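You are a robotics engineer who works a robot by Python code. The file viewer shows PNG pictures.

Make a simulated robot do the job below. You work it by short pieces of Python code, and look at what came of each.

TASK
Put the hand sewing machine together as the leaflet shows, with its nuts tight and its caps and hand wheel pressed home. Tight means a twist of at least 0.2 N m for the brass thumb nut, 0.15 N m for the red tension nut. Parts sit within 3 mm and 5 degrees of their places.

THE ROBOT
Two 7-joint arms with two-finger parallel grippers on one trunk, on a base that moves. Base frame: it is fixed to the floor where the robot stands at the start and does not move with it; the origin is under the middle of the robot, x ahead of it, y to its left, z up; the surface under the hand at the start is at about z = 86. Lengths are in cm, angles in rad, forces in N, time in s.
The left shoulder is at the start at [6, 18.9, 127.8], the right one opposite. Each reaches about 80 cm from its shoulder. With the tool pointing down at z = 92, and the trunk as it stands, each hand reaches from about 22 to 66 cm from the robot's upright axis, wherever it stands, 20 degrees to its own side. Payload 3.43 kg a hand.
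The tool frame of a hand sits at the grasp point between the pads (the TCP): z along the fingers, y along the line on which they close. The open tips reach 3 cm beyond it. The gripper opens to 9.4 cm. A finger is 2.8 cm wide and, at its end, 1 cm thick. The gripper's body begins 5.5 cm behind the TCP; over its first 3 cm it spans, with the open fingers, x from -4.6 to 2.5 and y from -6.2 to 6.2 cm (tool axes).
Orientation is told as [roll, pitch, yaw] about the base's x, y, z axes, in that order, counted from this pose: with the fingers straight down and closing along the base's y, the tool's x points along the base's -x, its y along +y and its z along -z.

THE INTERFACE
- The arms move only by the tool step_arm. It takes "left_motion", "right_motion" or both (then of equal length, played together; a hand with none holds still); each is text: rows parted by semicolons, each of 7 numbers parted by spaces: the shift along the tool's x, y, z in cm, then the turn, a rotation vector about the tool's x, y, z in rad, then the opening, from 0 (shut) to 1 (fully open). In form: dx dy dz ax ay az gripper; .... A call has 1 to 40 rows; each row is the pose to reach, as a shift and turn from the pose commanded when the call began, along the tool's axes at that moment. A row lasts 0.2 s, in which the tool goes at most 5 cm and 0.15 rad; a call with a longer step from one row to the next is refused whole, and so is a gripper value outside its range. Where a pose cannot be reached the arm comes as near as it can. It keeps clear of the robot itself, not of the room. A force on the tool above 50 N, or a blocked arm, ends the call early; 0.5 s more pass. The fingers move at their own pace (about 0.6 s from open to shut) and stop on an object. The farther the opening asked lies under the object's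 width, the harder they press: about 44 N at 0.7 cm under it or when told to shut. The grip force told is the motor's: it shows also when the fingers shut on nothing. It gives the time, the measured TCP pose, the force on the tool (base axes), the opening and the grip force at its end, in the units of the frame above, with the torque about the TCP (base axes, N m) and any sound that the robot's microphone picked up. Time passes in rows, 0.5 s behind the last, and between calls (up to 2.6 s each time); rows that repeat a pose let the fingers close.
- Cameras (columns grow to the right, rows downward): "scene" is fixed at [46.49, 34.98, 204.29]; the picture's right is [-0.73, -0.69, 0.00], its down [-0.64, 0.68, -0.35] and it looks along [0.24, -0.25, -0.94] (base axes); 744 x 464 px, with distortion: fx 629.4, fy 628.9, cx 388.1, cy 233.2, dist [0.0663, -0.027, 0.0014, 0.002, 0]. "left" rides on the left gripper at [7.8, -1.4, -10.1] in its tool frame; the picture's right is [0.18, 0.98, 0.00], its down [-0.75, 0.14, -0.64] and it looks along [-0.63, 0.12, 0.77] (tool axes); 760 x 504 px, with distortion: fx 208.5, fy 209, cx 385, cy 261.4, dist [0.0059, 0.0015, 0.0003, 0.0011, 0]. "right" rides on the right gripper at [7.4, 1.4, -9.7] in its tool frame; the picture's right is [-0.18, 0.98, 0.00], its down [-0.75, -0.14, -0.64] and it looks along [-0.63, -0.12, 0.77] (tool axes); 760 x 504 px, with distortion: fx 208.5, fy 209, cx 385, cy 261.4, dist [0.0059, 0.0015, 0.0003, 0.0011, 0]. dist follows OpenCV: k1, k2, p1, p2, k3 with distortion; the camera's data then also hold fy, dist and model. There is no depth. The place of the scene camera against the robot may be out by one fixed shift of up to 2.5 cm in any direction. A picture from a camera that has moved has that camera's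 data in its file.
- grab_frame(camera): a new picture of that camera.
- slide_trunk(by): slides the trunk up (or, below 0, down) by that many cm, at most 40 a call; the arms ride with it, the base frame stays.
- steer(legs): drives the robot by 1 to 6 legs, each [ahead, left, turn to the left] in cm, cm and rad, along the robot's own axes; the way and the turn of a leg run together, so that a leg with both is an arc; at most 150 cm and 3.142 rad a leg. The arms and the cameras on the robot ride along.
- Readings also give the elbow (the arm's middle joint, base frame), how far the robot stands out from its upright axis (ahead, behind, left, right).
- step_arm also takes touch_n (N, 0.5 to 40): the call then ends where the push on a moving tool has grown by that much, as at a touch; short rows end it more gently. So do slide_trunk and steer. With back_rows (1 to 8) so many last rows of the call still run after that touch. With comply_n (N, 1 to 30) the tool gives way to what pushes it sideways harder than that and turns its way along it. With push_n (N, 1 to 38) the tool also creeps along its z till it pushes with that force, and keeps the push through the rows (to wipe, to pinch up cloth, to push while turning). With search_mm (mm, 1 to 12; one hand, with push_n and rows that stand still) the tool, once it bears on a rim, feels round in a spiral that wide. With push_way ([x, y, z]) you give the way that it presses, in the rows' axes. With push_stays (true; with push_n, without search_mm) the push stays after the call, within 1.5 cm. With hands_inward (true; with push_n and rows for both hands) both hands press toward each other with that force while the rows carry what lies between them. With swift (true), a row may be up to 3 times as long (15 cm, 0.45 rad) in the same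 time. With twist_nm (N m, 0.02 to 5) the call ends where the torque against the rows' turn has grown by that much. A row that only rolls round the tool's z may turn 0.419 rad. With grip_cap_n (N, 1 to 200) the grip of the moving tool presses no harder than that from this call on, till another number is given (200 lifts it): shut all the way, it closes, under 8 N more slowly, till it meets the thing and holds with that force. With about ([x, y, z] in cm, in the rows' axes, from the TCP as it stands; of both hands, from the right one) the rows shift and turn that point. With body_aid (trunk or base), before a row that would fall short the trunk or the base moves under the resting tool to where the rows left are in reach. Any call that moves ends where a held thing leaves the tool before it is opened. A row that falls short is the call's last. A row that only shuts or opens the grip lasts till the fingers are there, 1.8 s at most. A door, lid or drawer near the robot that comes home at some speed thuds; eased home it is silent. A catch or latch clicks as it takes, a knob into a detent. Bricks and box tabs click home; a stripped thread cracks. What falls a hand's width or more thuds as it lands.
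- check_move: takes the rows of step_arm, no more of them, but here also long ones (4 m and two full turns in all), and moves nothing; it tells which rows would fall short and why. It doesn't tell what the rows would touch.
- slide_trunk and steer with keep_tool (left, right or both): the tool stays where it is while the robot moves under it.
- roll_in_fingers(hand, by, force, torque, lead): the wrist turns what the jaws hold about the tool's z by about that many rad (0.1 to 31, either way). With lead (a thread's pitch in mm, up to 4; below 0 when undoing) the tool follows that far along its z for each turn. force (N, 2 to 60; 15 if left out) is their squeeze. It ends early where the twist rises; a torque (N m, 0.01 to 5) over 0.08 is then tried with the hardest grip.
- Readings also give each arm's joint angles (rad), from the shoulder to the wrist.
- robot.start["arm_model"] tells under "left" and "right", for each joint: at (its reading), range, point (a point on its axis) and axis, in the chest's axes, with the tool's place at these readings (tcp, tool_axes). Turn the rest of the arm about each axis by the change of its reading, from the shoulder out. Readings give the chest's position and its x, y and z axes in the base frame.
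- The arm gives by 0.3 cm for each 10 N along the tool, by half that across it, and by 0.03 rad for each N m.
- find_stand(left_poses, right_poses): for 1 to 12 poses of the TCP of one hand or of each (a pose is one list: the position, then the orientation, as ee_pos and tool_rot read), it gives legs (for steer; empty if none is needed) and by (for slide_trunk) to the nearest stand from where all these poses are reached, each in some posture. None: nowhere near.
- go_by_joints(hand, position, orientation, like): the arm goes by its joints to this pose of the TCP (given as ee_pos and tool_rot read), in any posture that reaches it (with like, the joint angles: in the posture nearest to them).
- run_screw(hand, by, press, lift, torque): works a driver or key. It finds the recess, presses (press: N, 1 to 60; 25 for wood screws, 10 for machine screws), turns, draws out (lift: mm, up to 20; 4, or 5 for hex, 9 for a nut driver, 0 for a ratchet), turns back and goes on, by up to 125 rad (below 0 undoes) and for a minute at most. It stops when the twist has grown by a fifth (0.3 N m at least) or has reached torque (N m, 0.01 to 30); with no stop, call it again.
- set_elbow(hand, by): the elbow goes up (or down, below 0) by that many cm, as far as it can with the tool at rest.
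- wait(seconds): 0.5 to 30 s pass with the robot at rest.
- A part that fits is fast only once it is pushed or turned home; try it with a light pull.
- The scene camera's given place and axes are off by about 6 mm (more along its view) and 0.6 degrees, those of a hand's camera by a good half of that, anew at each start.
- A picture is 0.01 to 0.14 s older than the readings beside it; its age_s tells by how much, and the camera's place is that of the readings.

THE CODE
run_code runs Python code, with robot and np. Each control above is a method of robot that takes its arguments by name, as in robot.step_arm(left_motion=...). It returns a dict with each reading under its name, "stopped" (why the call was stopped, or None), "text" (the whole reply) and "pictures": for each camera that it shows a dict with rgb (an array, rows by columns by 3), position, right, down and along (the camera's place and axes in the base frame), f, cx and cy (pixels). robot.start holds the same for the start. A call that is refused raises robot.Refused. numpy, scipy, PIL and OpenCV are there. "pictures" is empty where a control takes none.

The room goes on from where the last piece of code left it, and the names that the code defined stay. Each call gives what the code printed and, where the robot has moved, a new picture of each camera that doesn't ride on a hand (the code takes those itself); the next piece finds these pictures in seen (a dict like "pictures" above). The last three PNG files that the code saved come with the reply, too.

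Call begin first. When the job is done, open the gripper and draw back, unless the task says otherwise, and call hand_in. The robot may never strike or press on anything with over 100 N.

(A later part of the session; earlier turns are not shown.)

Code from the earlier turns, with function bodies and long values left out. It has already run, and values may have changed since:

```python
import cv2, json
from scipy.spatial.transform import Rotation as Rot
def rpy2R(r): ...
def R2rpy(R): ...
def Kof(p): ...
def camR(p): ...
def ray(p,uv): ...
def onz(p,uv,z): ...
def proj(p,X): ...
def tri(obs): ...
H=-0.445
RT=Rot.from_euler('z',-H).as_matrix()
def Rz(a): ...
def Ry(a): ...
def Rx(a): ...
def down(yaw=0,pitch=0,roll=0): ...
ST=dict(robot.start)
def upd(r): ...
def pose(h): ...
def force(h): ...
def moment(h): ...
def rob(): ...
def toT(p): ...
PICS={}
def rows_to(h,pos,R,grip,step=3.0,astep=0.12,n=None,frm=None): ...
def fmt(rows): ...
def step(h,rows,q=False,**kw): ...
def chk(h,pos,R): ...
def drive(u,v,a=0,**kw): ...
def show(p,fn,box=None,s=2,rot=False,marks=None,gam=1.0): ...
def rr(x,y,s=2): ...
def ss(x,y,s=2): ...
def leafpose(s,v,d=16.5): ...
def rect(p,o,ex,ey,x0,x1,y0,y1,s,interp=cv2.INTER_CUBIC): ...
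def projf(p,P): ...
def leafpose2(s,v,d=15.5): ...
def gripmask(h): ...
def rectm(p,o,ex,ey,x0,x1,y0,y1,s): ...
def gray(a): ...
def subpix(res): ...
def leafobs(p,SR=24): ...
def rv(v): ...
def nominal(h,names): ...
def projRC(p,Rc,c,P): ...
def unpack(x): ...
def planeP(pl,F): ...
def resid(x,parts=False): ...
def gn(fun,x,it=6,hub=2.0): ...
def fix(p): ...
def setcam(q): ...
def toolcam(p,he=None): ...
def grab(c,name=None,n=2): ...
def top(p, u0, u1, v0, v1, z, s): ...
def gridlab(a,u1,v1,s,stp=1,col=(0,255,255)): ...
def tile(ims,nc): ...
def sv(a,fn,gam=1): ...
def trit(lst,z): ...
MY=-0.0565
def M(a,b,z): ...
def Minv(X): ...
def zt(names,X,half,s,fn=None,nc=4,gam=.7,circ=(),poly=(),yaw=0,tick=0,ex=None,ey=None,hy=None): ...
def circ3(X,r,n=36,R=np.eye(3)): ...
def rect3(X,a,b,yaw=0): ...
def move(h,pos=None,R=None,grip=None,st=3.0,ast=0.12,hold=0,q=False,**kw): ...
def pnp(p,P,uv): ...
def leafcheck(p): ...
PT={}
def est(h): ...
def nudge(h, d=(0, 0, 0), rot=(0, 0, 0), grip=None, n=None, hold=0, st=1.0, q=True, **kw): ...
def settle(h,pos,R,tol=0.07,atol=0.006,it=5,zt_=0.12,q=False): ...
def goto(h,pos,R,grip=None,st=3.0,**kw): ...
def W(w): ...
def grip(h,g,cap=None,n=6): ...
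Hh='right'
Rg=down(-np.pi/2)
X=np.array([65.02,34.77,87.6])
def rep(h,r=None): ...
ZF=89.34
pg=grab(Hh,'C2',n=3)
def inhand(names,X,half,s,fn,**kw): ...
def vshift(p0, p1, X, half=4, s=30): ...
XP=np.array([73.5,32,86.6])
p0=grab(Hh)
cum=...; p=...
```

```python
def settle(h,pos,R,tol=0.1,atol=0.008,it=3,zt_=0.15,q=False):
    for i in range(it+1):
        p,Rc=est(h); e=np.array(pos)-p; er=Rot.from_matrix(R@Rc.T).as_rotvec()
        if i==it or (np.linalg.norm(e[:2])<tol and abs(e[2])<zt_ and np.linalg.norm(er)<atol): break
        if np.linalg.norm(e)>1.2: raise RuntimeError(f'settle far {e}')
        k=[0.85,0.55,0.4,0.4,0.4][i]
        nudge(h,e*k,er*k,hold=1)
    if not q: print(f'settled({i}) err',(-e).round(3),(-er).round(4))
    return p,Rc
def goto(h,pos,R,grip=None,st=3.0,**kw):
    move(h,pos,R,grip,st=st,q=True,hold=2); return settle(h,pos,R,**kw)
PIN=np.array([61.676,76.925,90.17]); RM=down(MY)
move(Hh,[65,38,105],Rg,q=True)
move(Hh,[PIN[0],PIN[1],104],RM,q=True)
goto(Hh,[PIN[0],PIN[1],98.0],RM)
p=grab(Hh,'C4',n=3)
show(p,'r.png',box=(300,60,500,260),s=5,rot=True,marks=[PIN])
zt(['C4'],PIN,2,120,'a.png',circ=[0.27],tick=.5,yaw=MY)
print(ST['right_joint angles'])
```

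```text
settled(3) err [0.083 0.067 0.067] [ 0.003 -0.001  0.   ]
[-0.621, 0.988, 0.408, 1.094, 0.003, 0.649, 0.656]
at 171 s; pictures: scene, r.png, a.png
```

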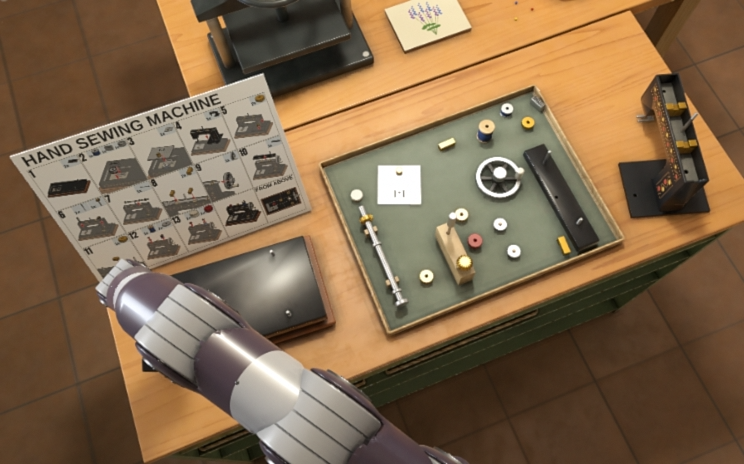

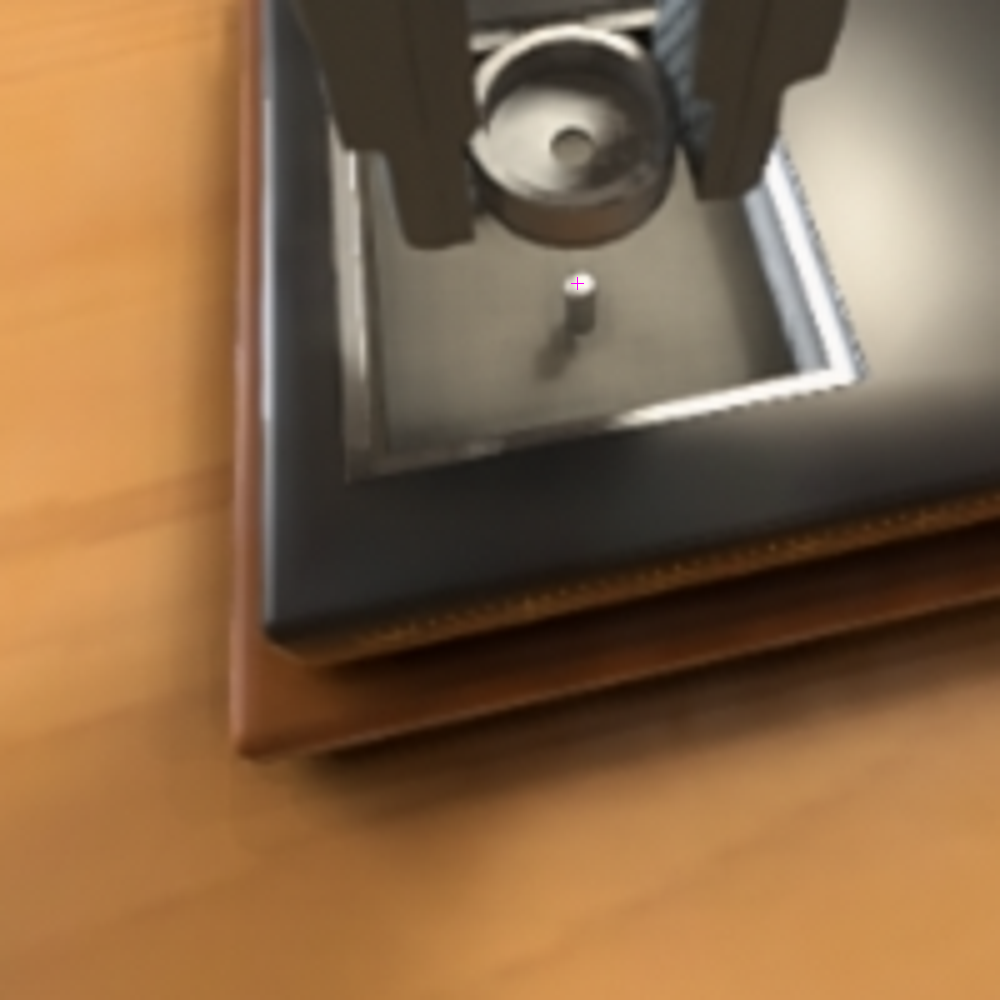

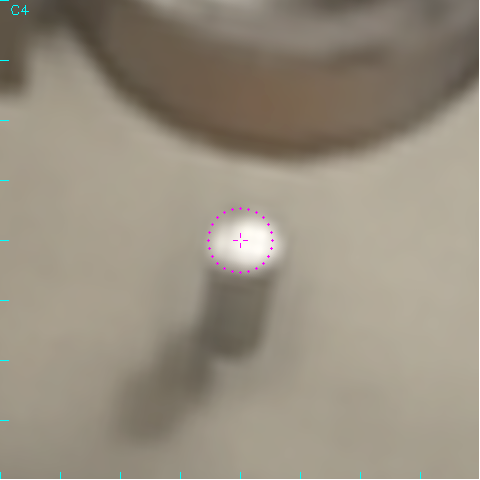

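```python
PIN=np.array([61.66,76.91,90.17])
move(Hh,[PIN[0],PIN[1],94.0],RM,st=1,q=True,hold=2); settle(Hh,[PIN[0],PIN[1],94.0],RM,tol=0.07)
r=nudge(Hh,[0,0,-3.0],st=0.12,touch_n=4,q=False)
p=grab(Hh,'C5',n=3); print(p['tcp'])
show(p,'r.png',box=(330,130,470,270),s=7,rot=True,gam=.7)
```

```text
settled(3) err [ 0.106  0.101 -0.007] [0.001 0.002 0.   ]
right t=175.7 p=[61.79 77.05 93.45] rpy=[-0.001  0.003 -0.056] F=[ 0.5 -1.1  0.8] M=[-0.04  0.    0.  ] w=3.13 g=17.1 | stopped in row 7 (right hand): the force on the tool changed by as much as was asked; the commanded pose now lies on the row's line, as far along as the tool got
[61.793 77.044 93.413]
at 176 s; pictures: scene, r.png
```

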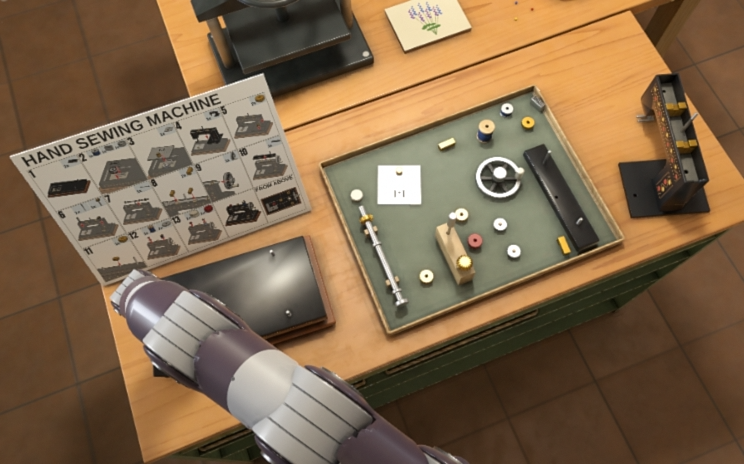

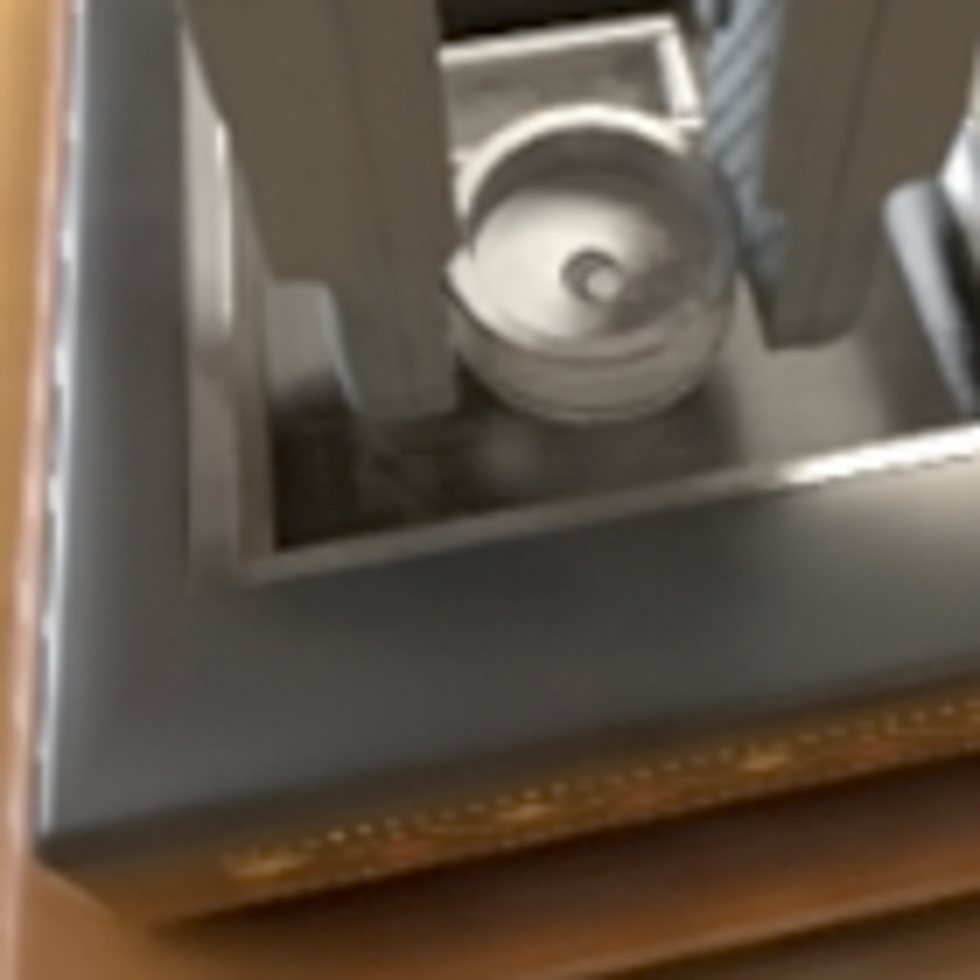

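```python
nudge(Hh,[0,0,0.2]); print(est(Hh)[0])
nudge(Hh,[-0.13,-0.13,0],hold=2); print(est(Hh)[0])
r=nudge(Hh,[0,0,-2.7],st=0.12,touch_n=4,q=False)
p=grab(Hh,'C5',n=3); print(p['tcp'])
show(p,'r.png',box=(330,130,470,270),s=7,rot=True,gam=.7)
```

```text
[61.759 77.037 93.835]
[61.634 76.839 93.688]
right t=178.7 p=[61.63 76.82 93.41] rpy=[ 0.004 -0.003 -0.055] F=[ 0.5  1.7 -0.1] M=[ 0.02 -0.04 -0.01] w=3.13 g=17.1 | stopped in row 6 (right hand): the force on the tool changed by as much as was asked; the commanded pose now lies on the row's line, as far along as the tool got
[61.638 76.837 93.347]
at 179 s; pictures: scene, r.png
```

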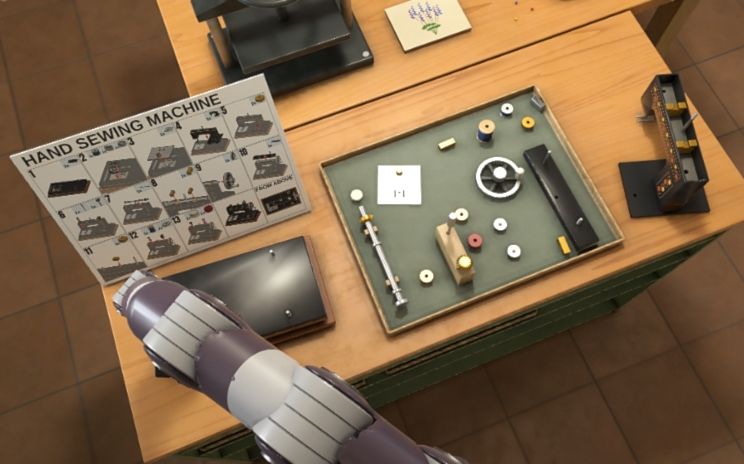

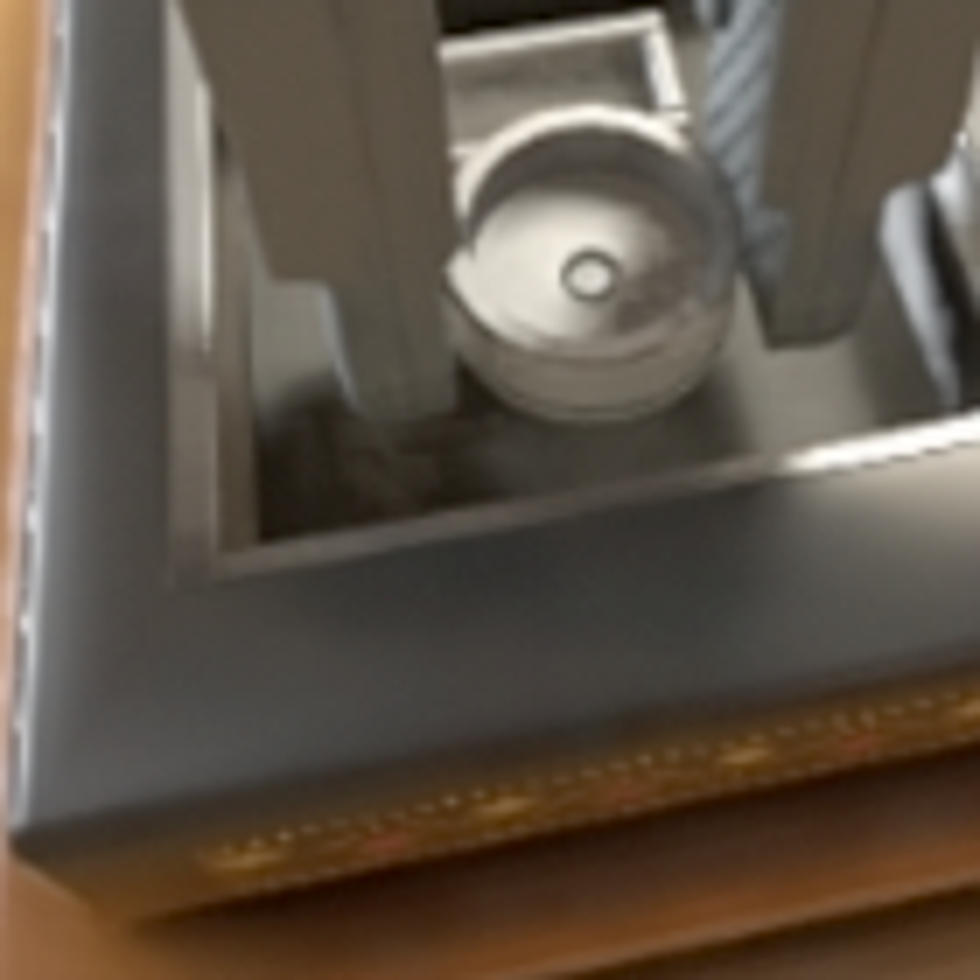

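```python
r=step(Hh,[[0,0,0,0,0,0,0]]*5,push_n=6,search_mm=2)
p=grab(Hh,'C6',n=3); print(p['tcp'])
show(p,'r.png',box=(330,130,470,270),s=7,rot=True,gam=.7)
```

```text
right t=183.3 p=[61.68 76.88 91.61] rpy=[-0.005  0.    -0.058] F=[-0.8 -1.8  2.2] M=[-0.04 -0.01 -0.01] w=3.13 g=17.3 | the right tool went since the first touch: [0.14, 0.04, -1.82] / stopped in row 5 (right hand): it sank and bears again, or is held from two sides; the commanded pose is now the measured one
[61.701 76.892 91.512]
at 183 s; pictures: scene, r.png
```

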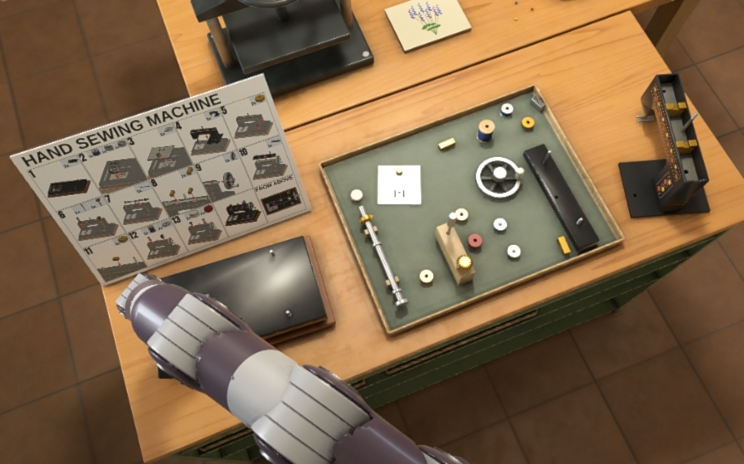

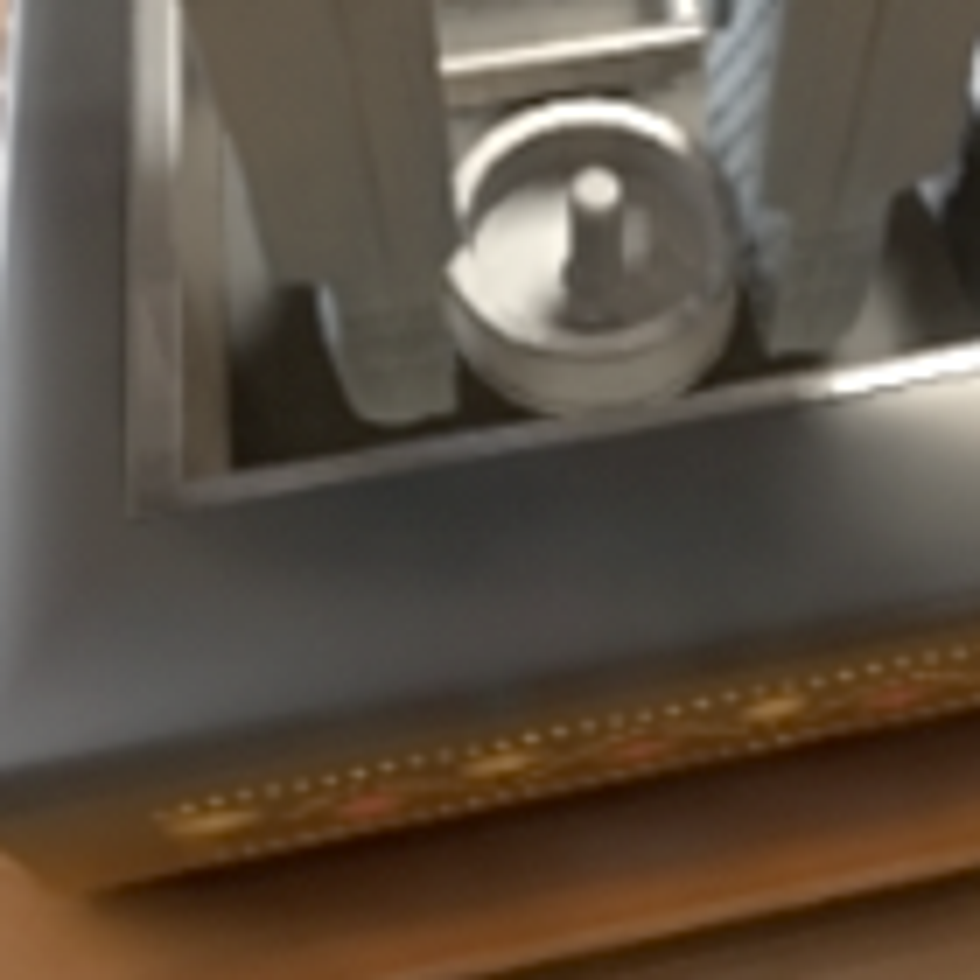

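```python
grip(Hh,W(4.0),n=4)
nudge(Hh,[0,0,5],q=False)
p=grab(Hh,'C7',n=3)
show(p,'r.png',box=(330,80,470,220),s=6,rot=True,gam=.7)
move(Hh,[60,60,110],down(),q=True)
def Tb(X): return (RT.T@np.array(X,float)).tolist()
def rpyb(R): return R2rpy(RT.T@R).tolist()
r=robot.find_stand(right_poses=[Tb([84.2,3.6,89.6])+rpyb(down()),Tb([83.4,-2.9,89.6])+rpyb(down(0.35+1.57)),Tb([84,0,100])+rpyb(down())])
print(r)
```

```text
right t=184.4 p=[61.84 76.92 91.62] rpy=[-0.005  0.    -0.058] F=[ 0.1 -0.4  0.2] M=[-0.04 -0.01  0.02] w=4.01 g=0.0
right t=185.8 p=[61.94 76.91 96.41] rpy=[-0.005  0.    -0.058] F=[-0.  -0.9  0.2] M=[-0.01  0.   -0.04] w=4.01 g=0.0
{'stopped': None, 'text': 'legs: [[7.5, -60.0, 0.0], [0.0, 0.0, 1.571]]\nby: -10.0', 'legs': [[7.5, -60.0, 0.0], [0.0, 0.0, 1.571]], 'by': -10.0, 'pictures': {}}
at 188 s; pictures: scene, r.png
```

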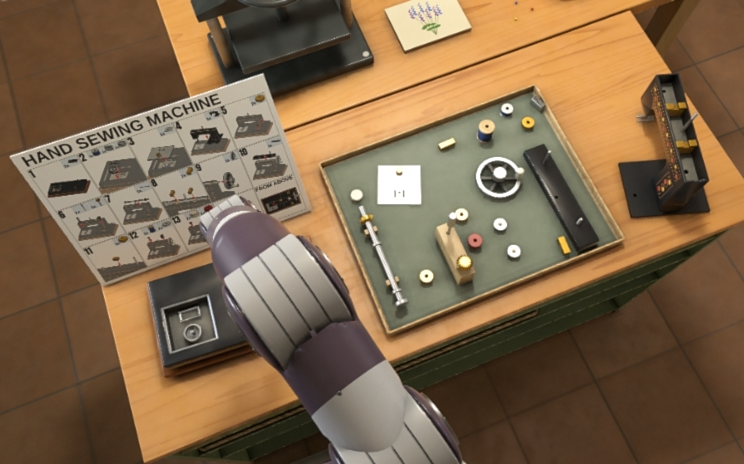

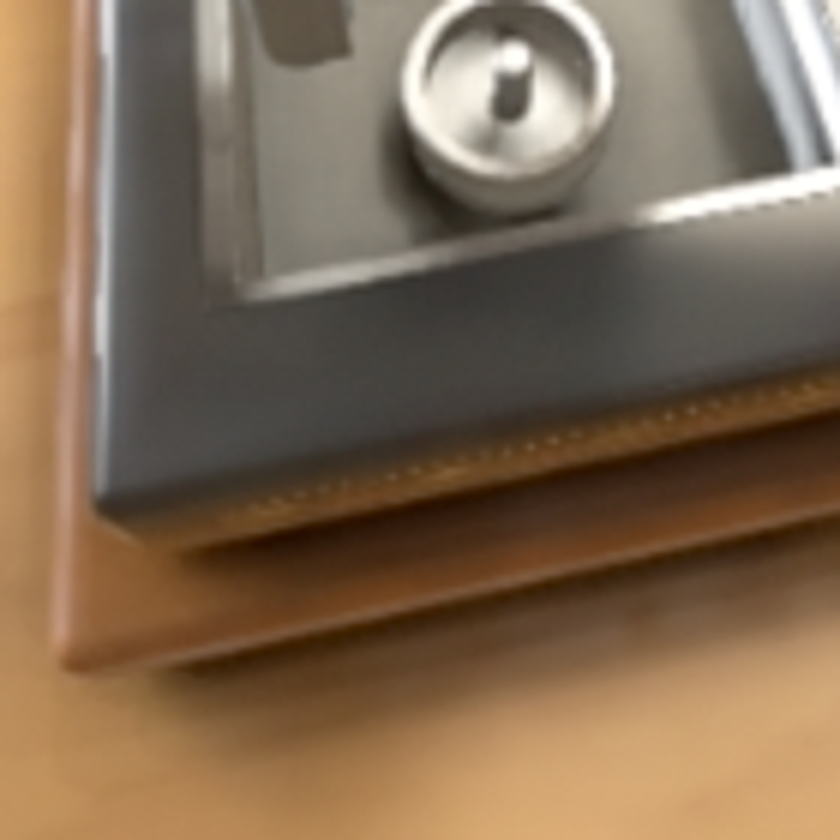

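```python
ims=[]
for z in (5,20):
    for k in('L0','R0'):
        a=zt([k],[10,0,z],45,6,None,tick=10,yaw=-H,gam=.6,circ=[]); ims.append(a)
sv(tile(ims,2),'a.png')
print([onz(PICS['R0'],(a/2,b/2),0) for a,b in [(632,204),(1060,330)]])
move('left',[36,100,112],down(),q=True)
p=grab('left','LB'); show(p,'b.png',rot=True,gam=.7)
```

```text
[array([ 46.946, -32.124,   0.   ]), array([45.12 , 89.831,  0.   ])]
at 189 s; pictures: scene, a.png, b.png
```

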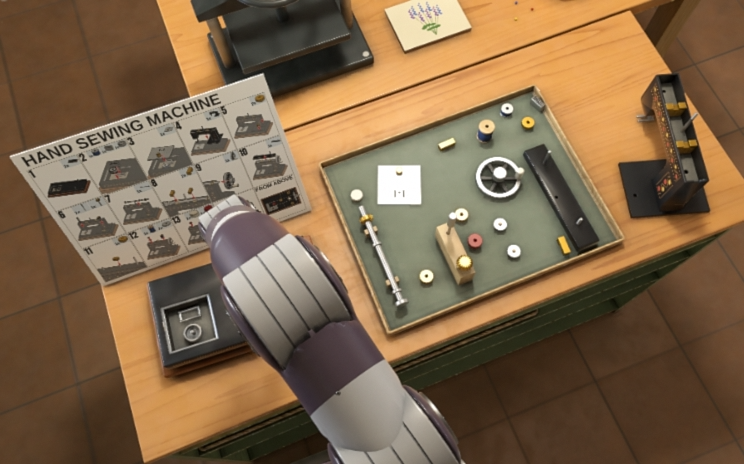

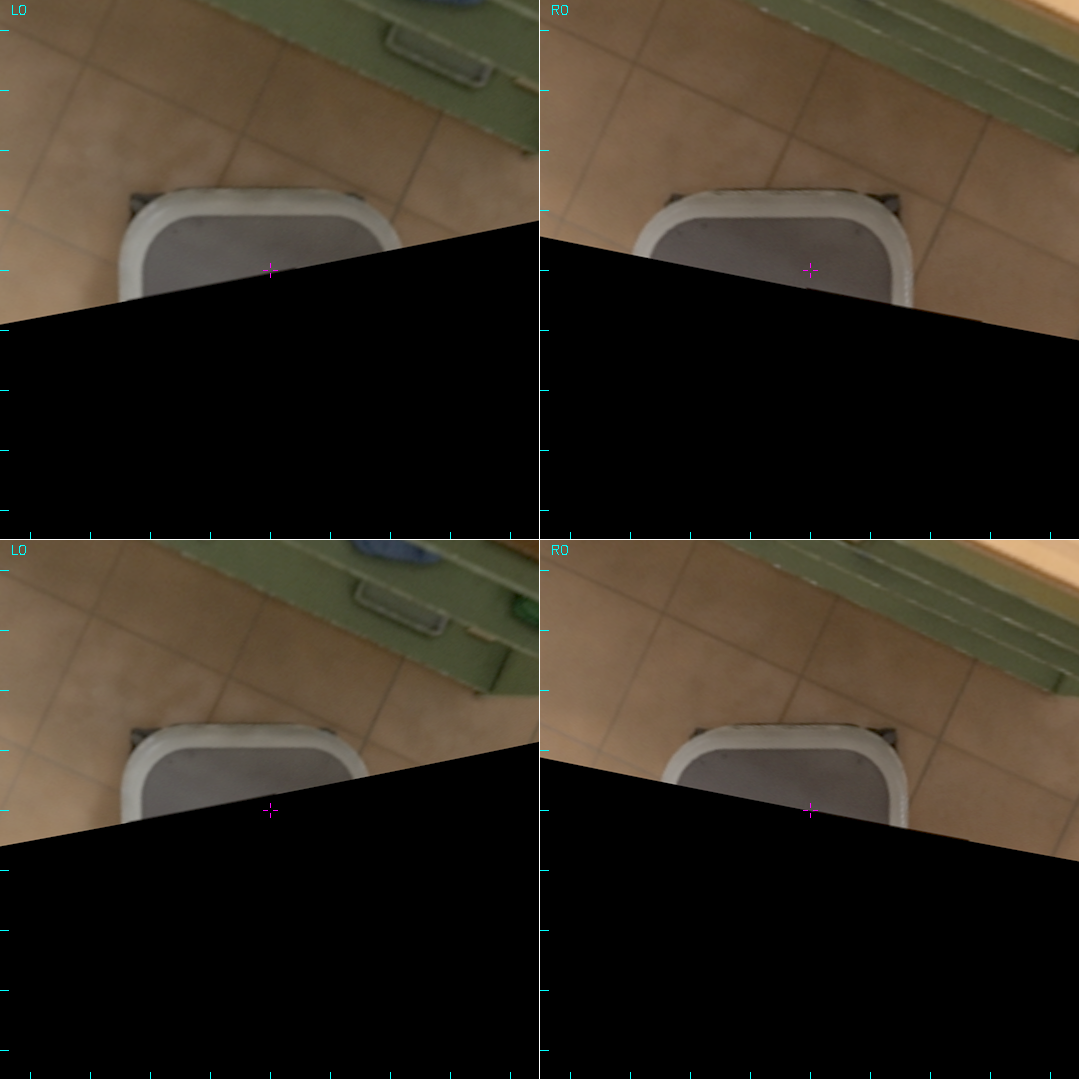

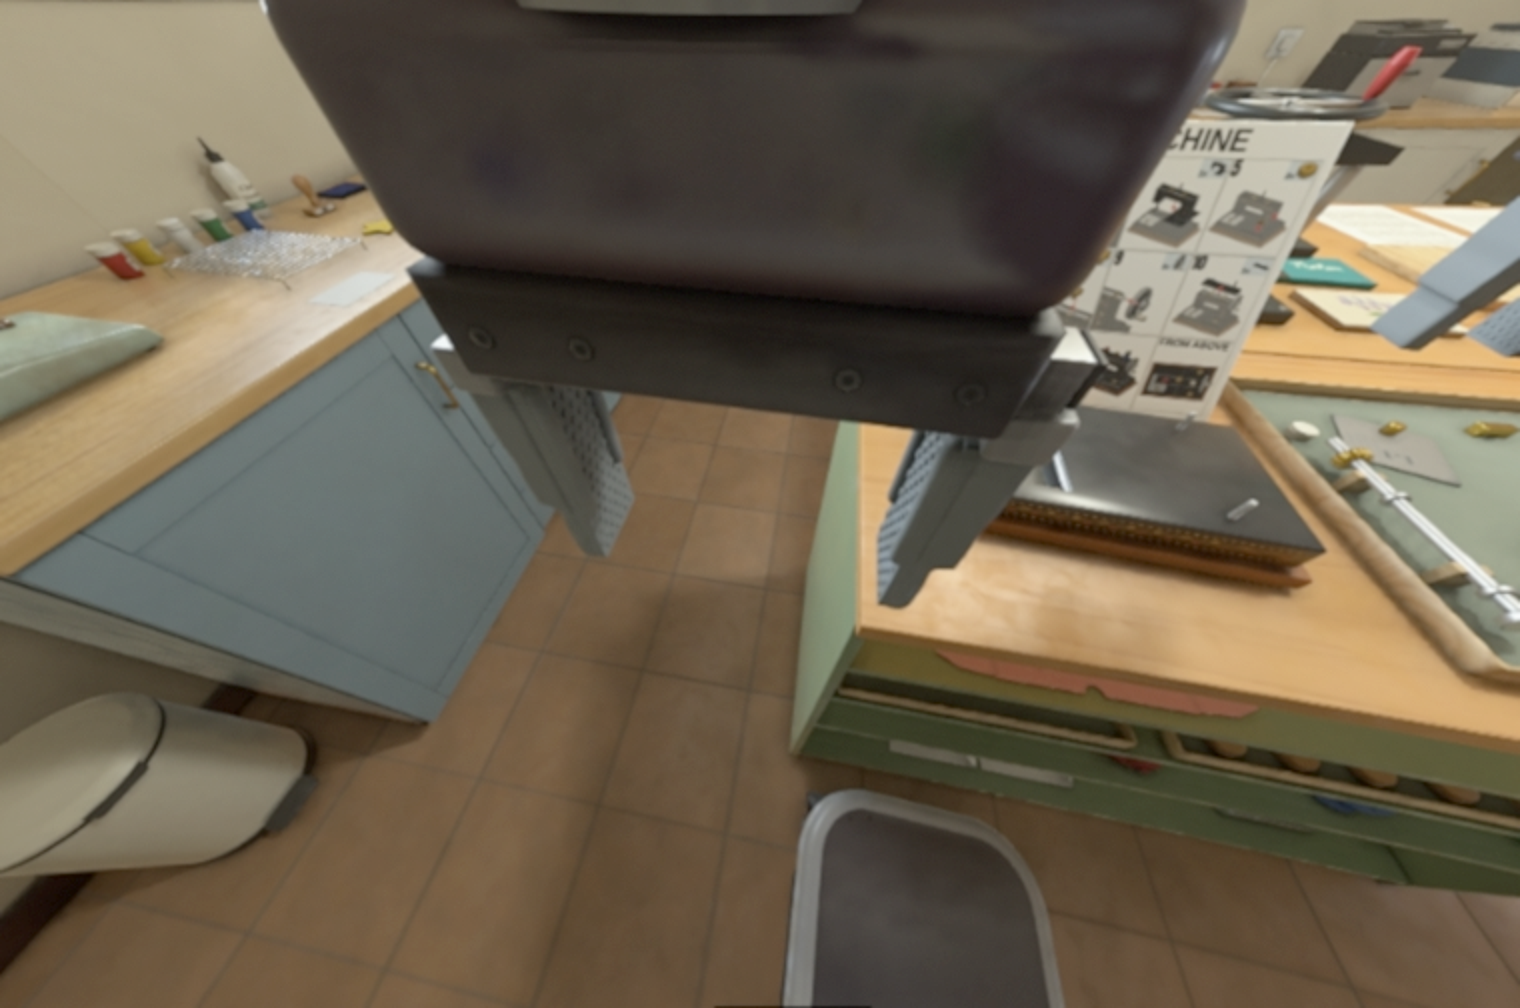

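```python
def drive(u,v,a=None,**kw):
    c=rob(); a=c[2] if a is None else a; legs=[]
    if abs(a-c[2])>0.06:
        if c[0]>12.5:
            d=Rz(-c[2])@np.array([11.5-c[0],0,0]); upd(robot.steer(legs=[[float(d[0]),float(d[1]),0]],**kw)); c=rob()
        upd(robot.steer(legs=[[0,0,float(a-c[2])]],**kw)); c=rob()
    if abs(v-c[1])>25:
        d=Rz(-c[2])@np.array([min(u,c[0],14.5)-c[0],v-c[1],0]); r=upd(robot.steer(legs=[[float(d[0]),float(d[1]),0]],**kw)); c=rob()
        if r.get('stopped'): print(r['text'])
    d=Rz(-c[2])@np.array([u-c[0],v-c[1],0]); da=float(a-c[2])
    r=upd(robot.steer(legs=[[float(d[0]),float(d[1]),da if abs(da)>0.02 else 0]],**kw)); print('robot',rob(),r.get('stopped'),ST['stands out']); return r
move('left',[44,92,122],down(),q=True)
drive(11.5,5,0)
drive(15.5,5,1.2)
rep('right');rep('left')
for X_ in ([84.2,3.6,89.6],[83.4,-2.9,100]): print(chk('right',X_,down()))
```

```text
robot [11.469  4.805 -0.015] None [48.8, 24.5, 30.7, 27.0]
robot [15.121  5.184  1.189] None [48.8, 26.5, 30.8, 26.9]
right t=200.0 p=[ 38.48  43.37 110.18] rpy=[ 0.    -0.004  1.206] F=[ 0.3 -0.8  0.2] M=[0.02 0.01 0.04] w=4.01 g=0.0
left t=200.0 p=[  2.66  39.99 122.27] rpy=[-0.001  0.003  1.21 ] F=[-0.1 -0.2  0.6] M=[ 0.01 -0.    0.  ] w=9.41 g=0.0
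every row is in reach
every row is in reach
at 200 s; pictures: scene
```

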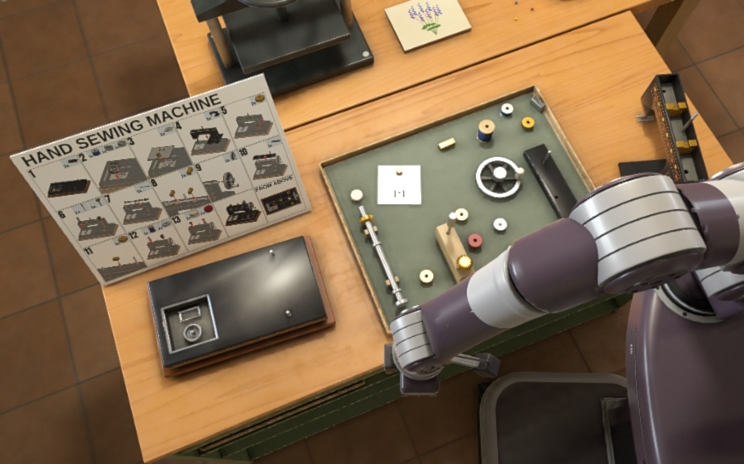

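```python
move(Hh,[66,28,110],down(0.6),grip=1.0,q=True)
move(Hh,[80,4,106],down(0),q=True)
vs=[((86,-1,97),0),((83,0,97),-1.2),((85,1,97),1.0)]
for i,(c,y) in enumerate(vs):
    move(Hh,c,down(y),q=True,hold=2); grab(Hh,f'D{i}',n=3)
print(ST['right_joint angles'])
zt(['D0','D1','D2','T3'],[83.43,-2.91,88.05],4.5,55,'a.png',tick=1,nc=2)
zt(['D0','D1','D2','T3'],PT['bobbin'],2.5,70,'b.png',tick=.5,nc=4,circ=[1.2])
show(PICS['D1'],'r.png',box=(300,60,520,260),s=5,rot=True)
```

```text
[1.248, 1.063, 0.382, 1.009, -0.005, 0.684, -1.061]
at 214 s; pictures: scene, a.png, b.png, r.png
```

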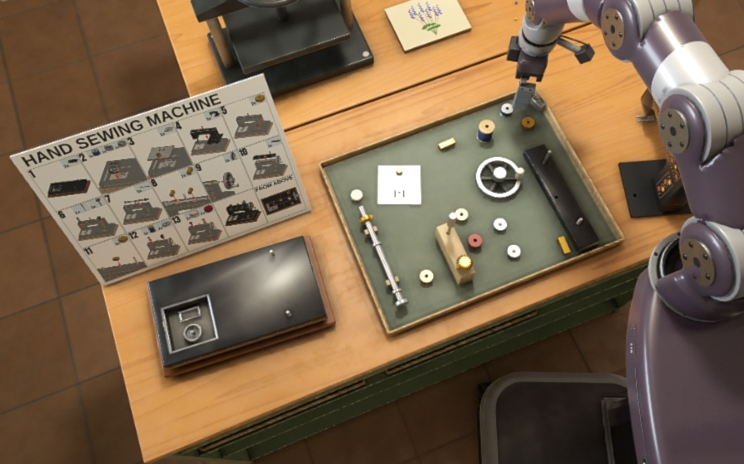

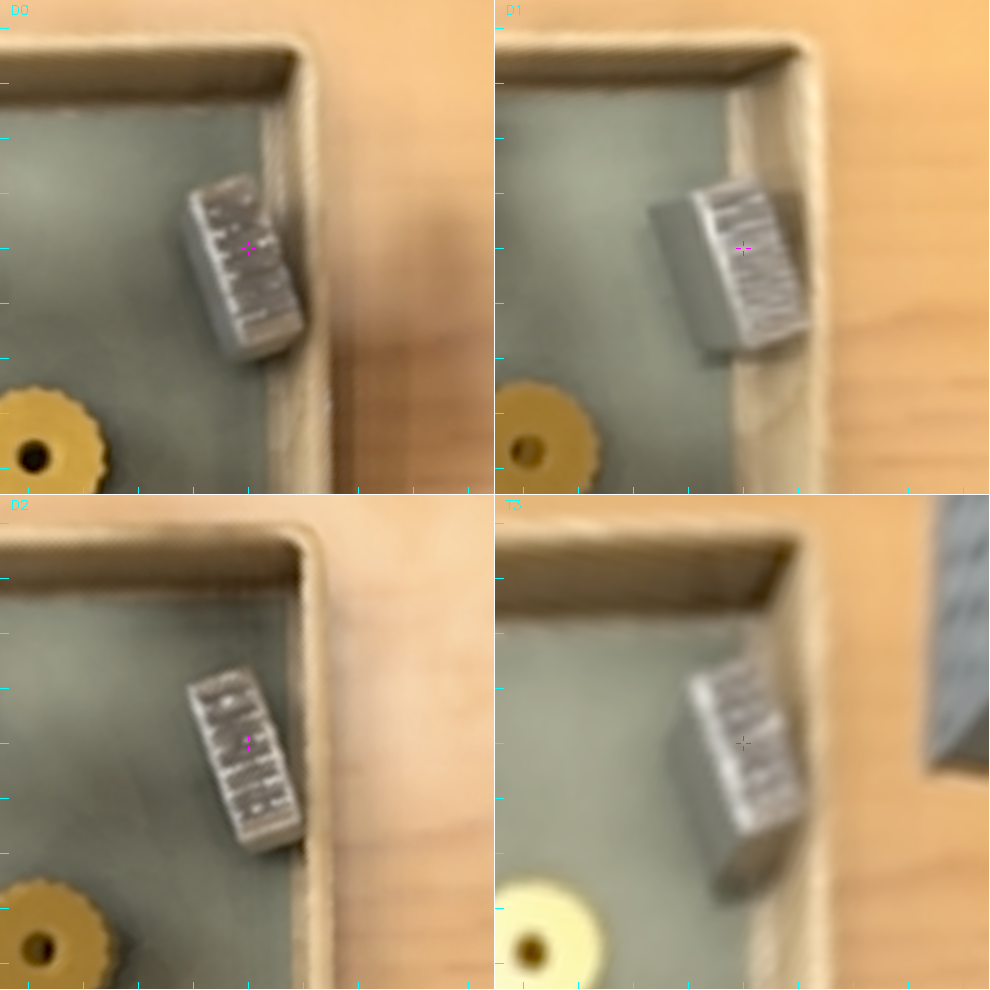

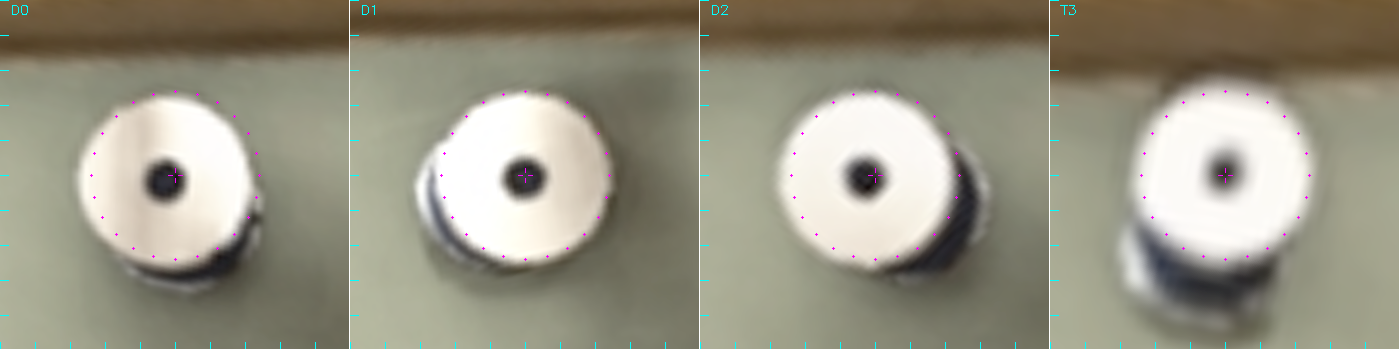

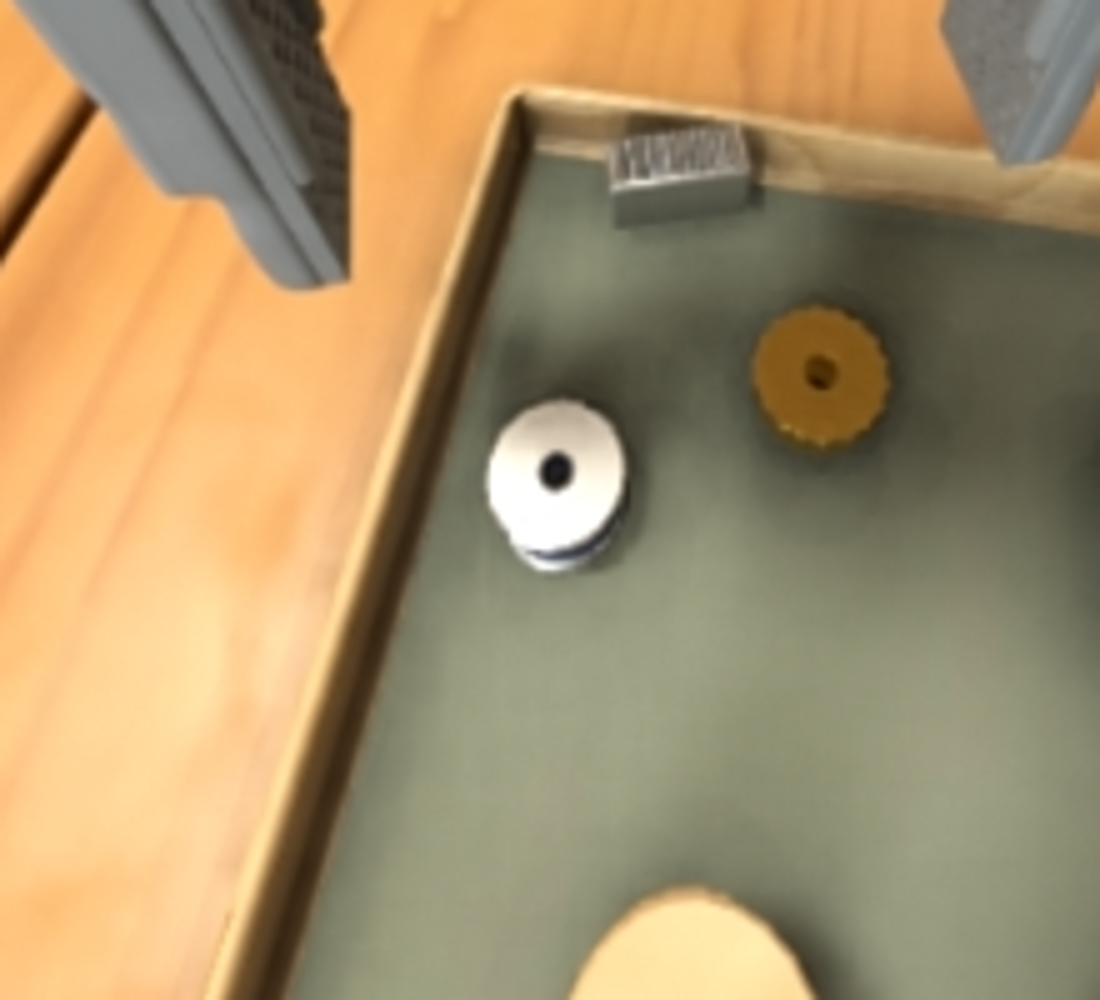

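```python
X=np.array([84.17,3.65,88.17]); Rg=down(0)
move(Hh,[X[0],X[1],95],Rg,grip=W(3.6),q=True)
goto(Hh,[X[0],X[1],91.6],Rg,st=1)
p=grab(Hh,'E0',n=3)
nudge(Hh,[0,0,-1.2],st=0.3,touch_n=4,hold=1,q=False)
grip(Hh,0,cap=20,n=8)
pg=grab(Hh,'E1',n=3); print(pg['tcp'])
nudge(Hh,[0,0,4],q=False)
p=grab(Hh,'E2',n=3)
inhand(['E1','E2'],[0,0,pg['tcp'][2]-X[2]],2.5,100,'a.png',circ=[1.22,.3],tick=.5)
show(p,'r.png',box=(340,140,460,260),s=7,rot=True)
```

```text
settled(2) err [ 0.007 -0.083  0.049] [-0.002  0.004 -0.001]
right t=220.8 p=[84.28  3.57 90.51] rpy=[-0.002  0.005 -0.002] F=[ 0.5  0.  -0.6] M=[-0.02 -0.01  0.01] w=3.6 g=0.0
right t=223.2 p=[84.31  3.56 90.53] rpy=[-0.003  0.009 -0.001] F=[-0.4  0.3 -0.4] M=[0.01 0.03 0.  ] w=2.39 g=16.4
[84.301  3.57  90.422]
right t=224.5 p=[84.15  3.73 94.36] rpy=[-0.002  0.005  0.001] F=[-0.6  0.7 -0.3] M=[0.01 0.   0.02] w=2.39 g=17.0
at 224 s; pictures: scene, a.png, r.png
```

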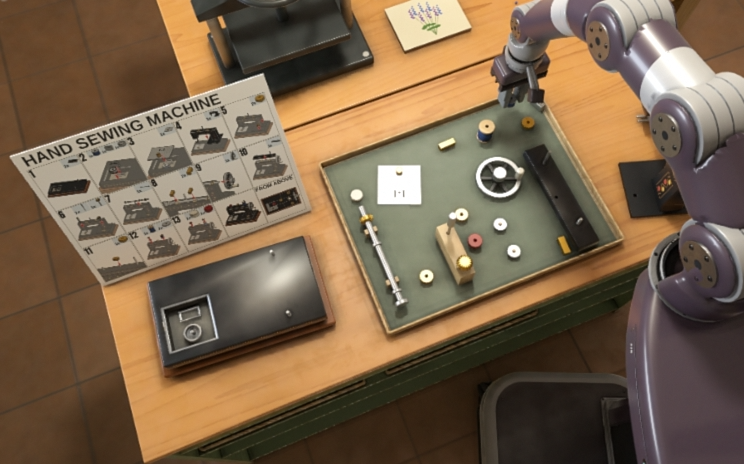

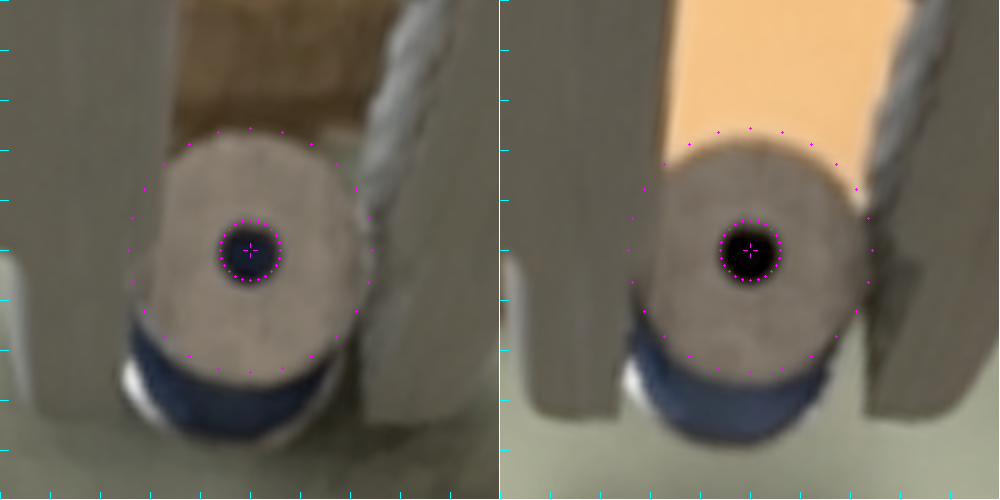

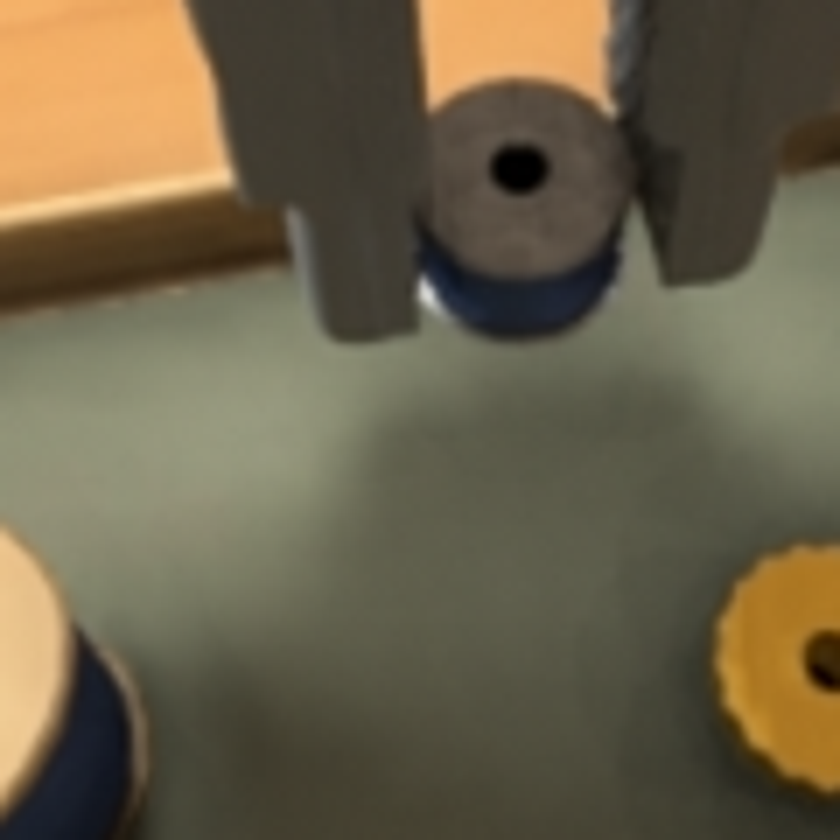

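```python
move(Hh,[84,4,107],q=True); move(Hh,[66,18,109],q=True)
drive(15.2,52)
tgt=PIN-RM@np.array([0.06,0,0]); tgt[:2]+=[0.02,-0.02]
move(Hh,[tgt[0],tgt[1],106],RM,q=True)
goto(Hh,[tgt[0],tgt[1],98.5],RM)
p=grab(Hh,'E3',n=3)
show(p,'r.png',box=(320,80,480,240),s=5,rot=True,marks=[PIN],gam=.7)
zt(['E3'],PIN,2,120,'a.png',circ=[0.27],tick=.5,yaw=MY)
print(ST['right_joint angles'])
```

```text
robot [15.064 52.231  1.187] None [36.1, 25.4, 30.7, 48.0]
settled(3) err [ 0.015  0.031 -0.103] [ 0.001  0.005 -0.   ]
[0.414, 0.639, 0.67, 1.504, 0.014, 0.332, 0.817]
at 237 s; pictures: scene, r.png, a.png
```

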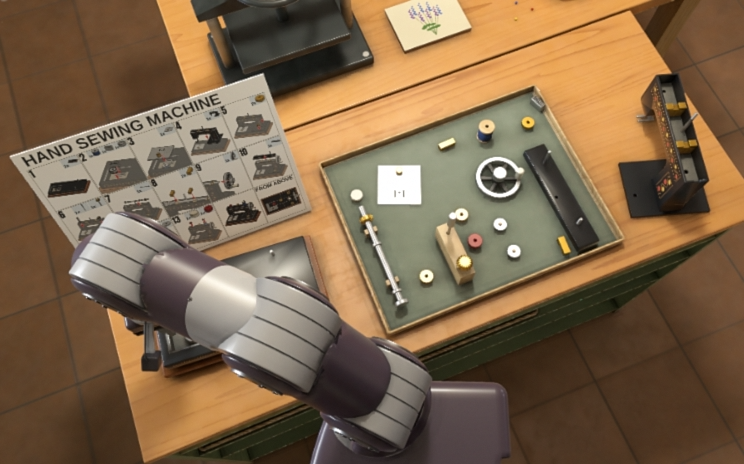

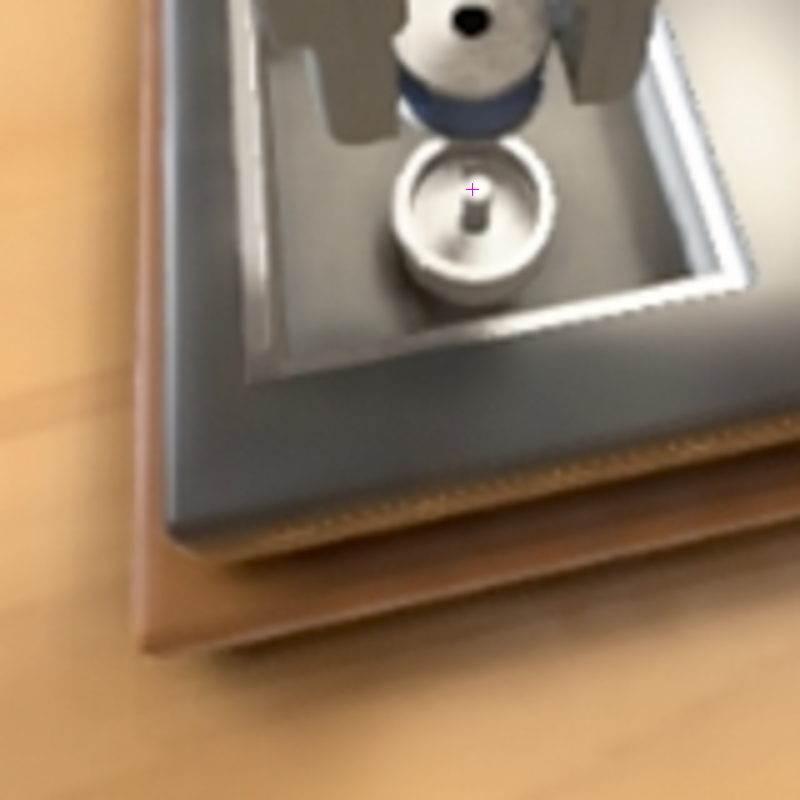

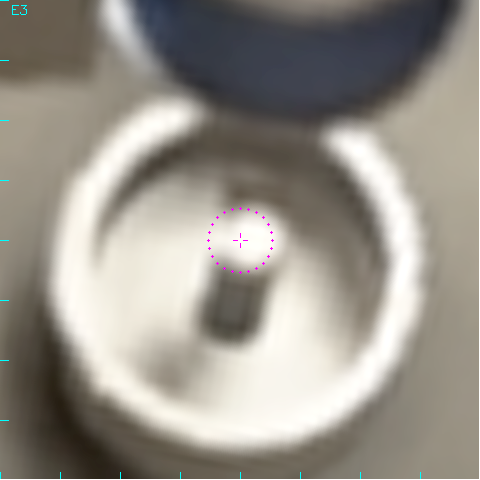

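```python
tgt[1]=76.87
goto(Hh,[tgt[0],tgt[1],94.7],RM,st=1,tol=0.07)
r=nudge(Hh,[0,0,-2.3],st=0.12,touch_n=3,q=False)
p=grab(Hh,'E4',n=3); print(p['tcp'])
if p['tcp'][2]>92.9:
    r=step(Hh,[[0,0,0,0,0,0,0]]*5,push_n=4,search_mm=2.5)
p=grab(Hh,'E5',n=3); print(p['tcp'])
show(p,'r.png',box=(330,130,470,270),s=7,rot=True,gam=.7)
```

```text
settled(2) err [-0.02  -0.01   0.015] [-0.002 -0.002  0.002]
right t=240.9 p=[61.91 76.76 94.35] rpy=[-0.    -0.001 -0.055] F=[-0.3  0.5  1.3] M=[-0.01 -0.02 -0.02] w=2.39 g=16.9 | stopped in row 6 (right hand): the force on the tool changed by as much as was asked; the commanded pose now lies on the row's line, as far along as the tool got
[61.905 76.779 94.323]
right t=246.2 p=[61.55 76.92 92.73] rpy=[-0.008  0.003 -0.056] F=[ 0.1 -1.4  0.5] M=[ 0.02 -0.04 -0.01] w=2.39 g=16.2 | the right tool went since the first touch: [-0.12, 0.04, -1.6] / stopped in row 5 (right hand): it sank and bears again, or is held from two sides; the commanded pose is now the measured one
[61.575 76.897 92.698]
at 246 s; pictures: scene, r.png
```

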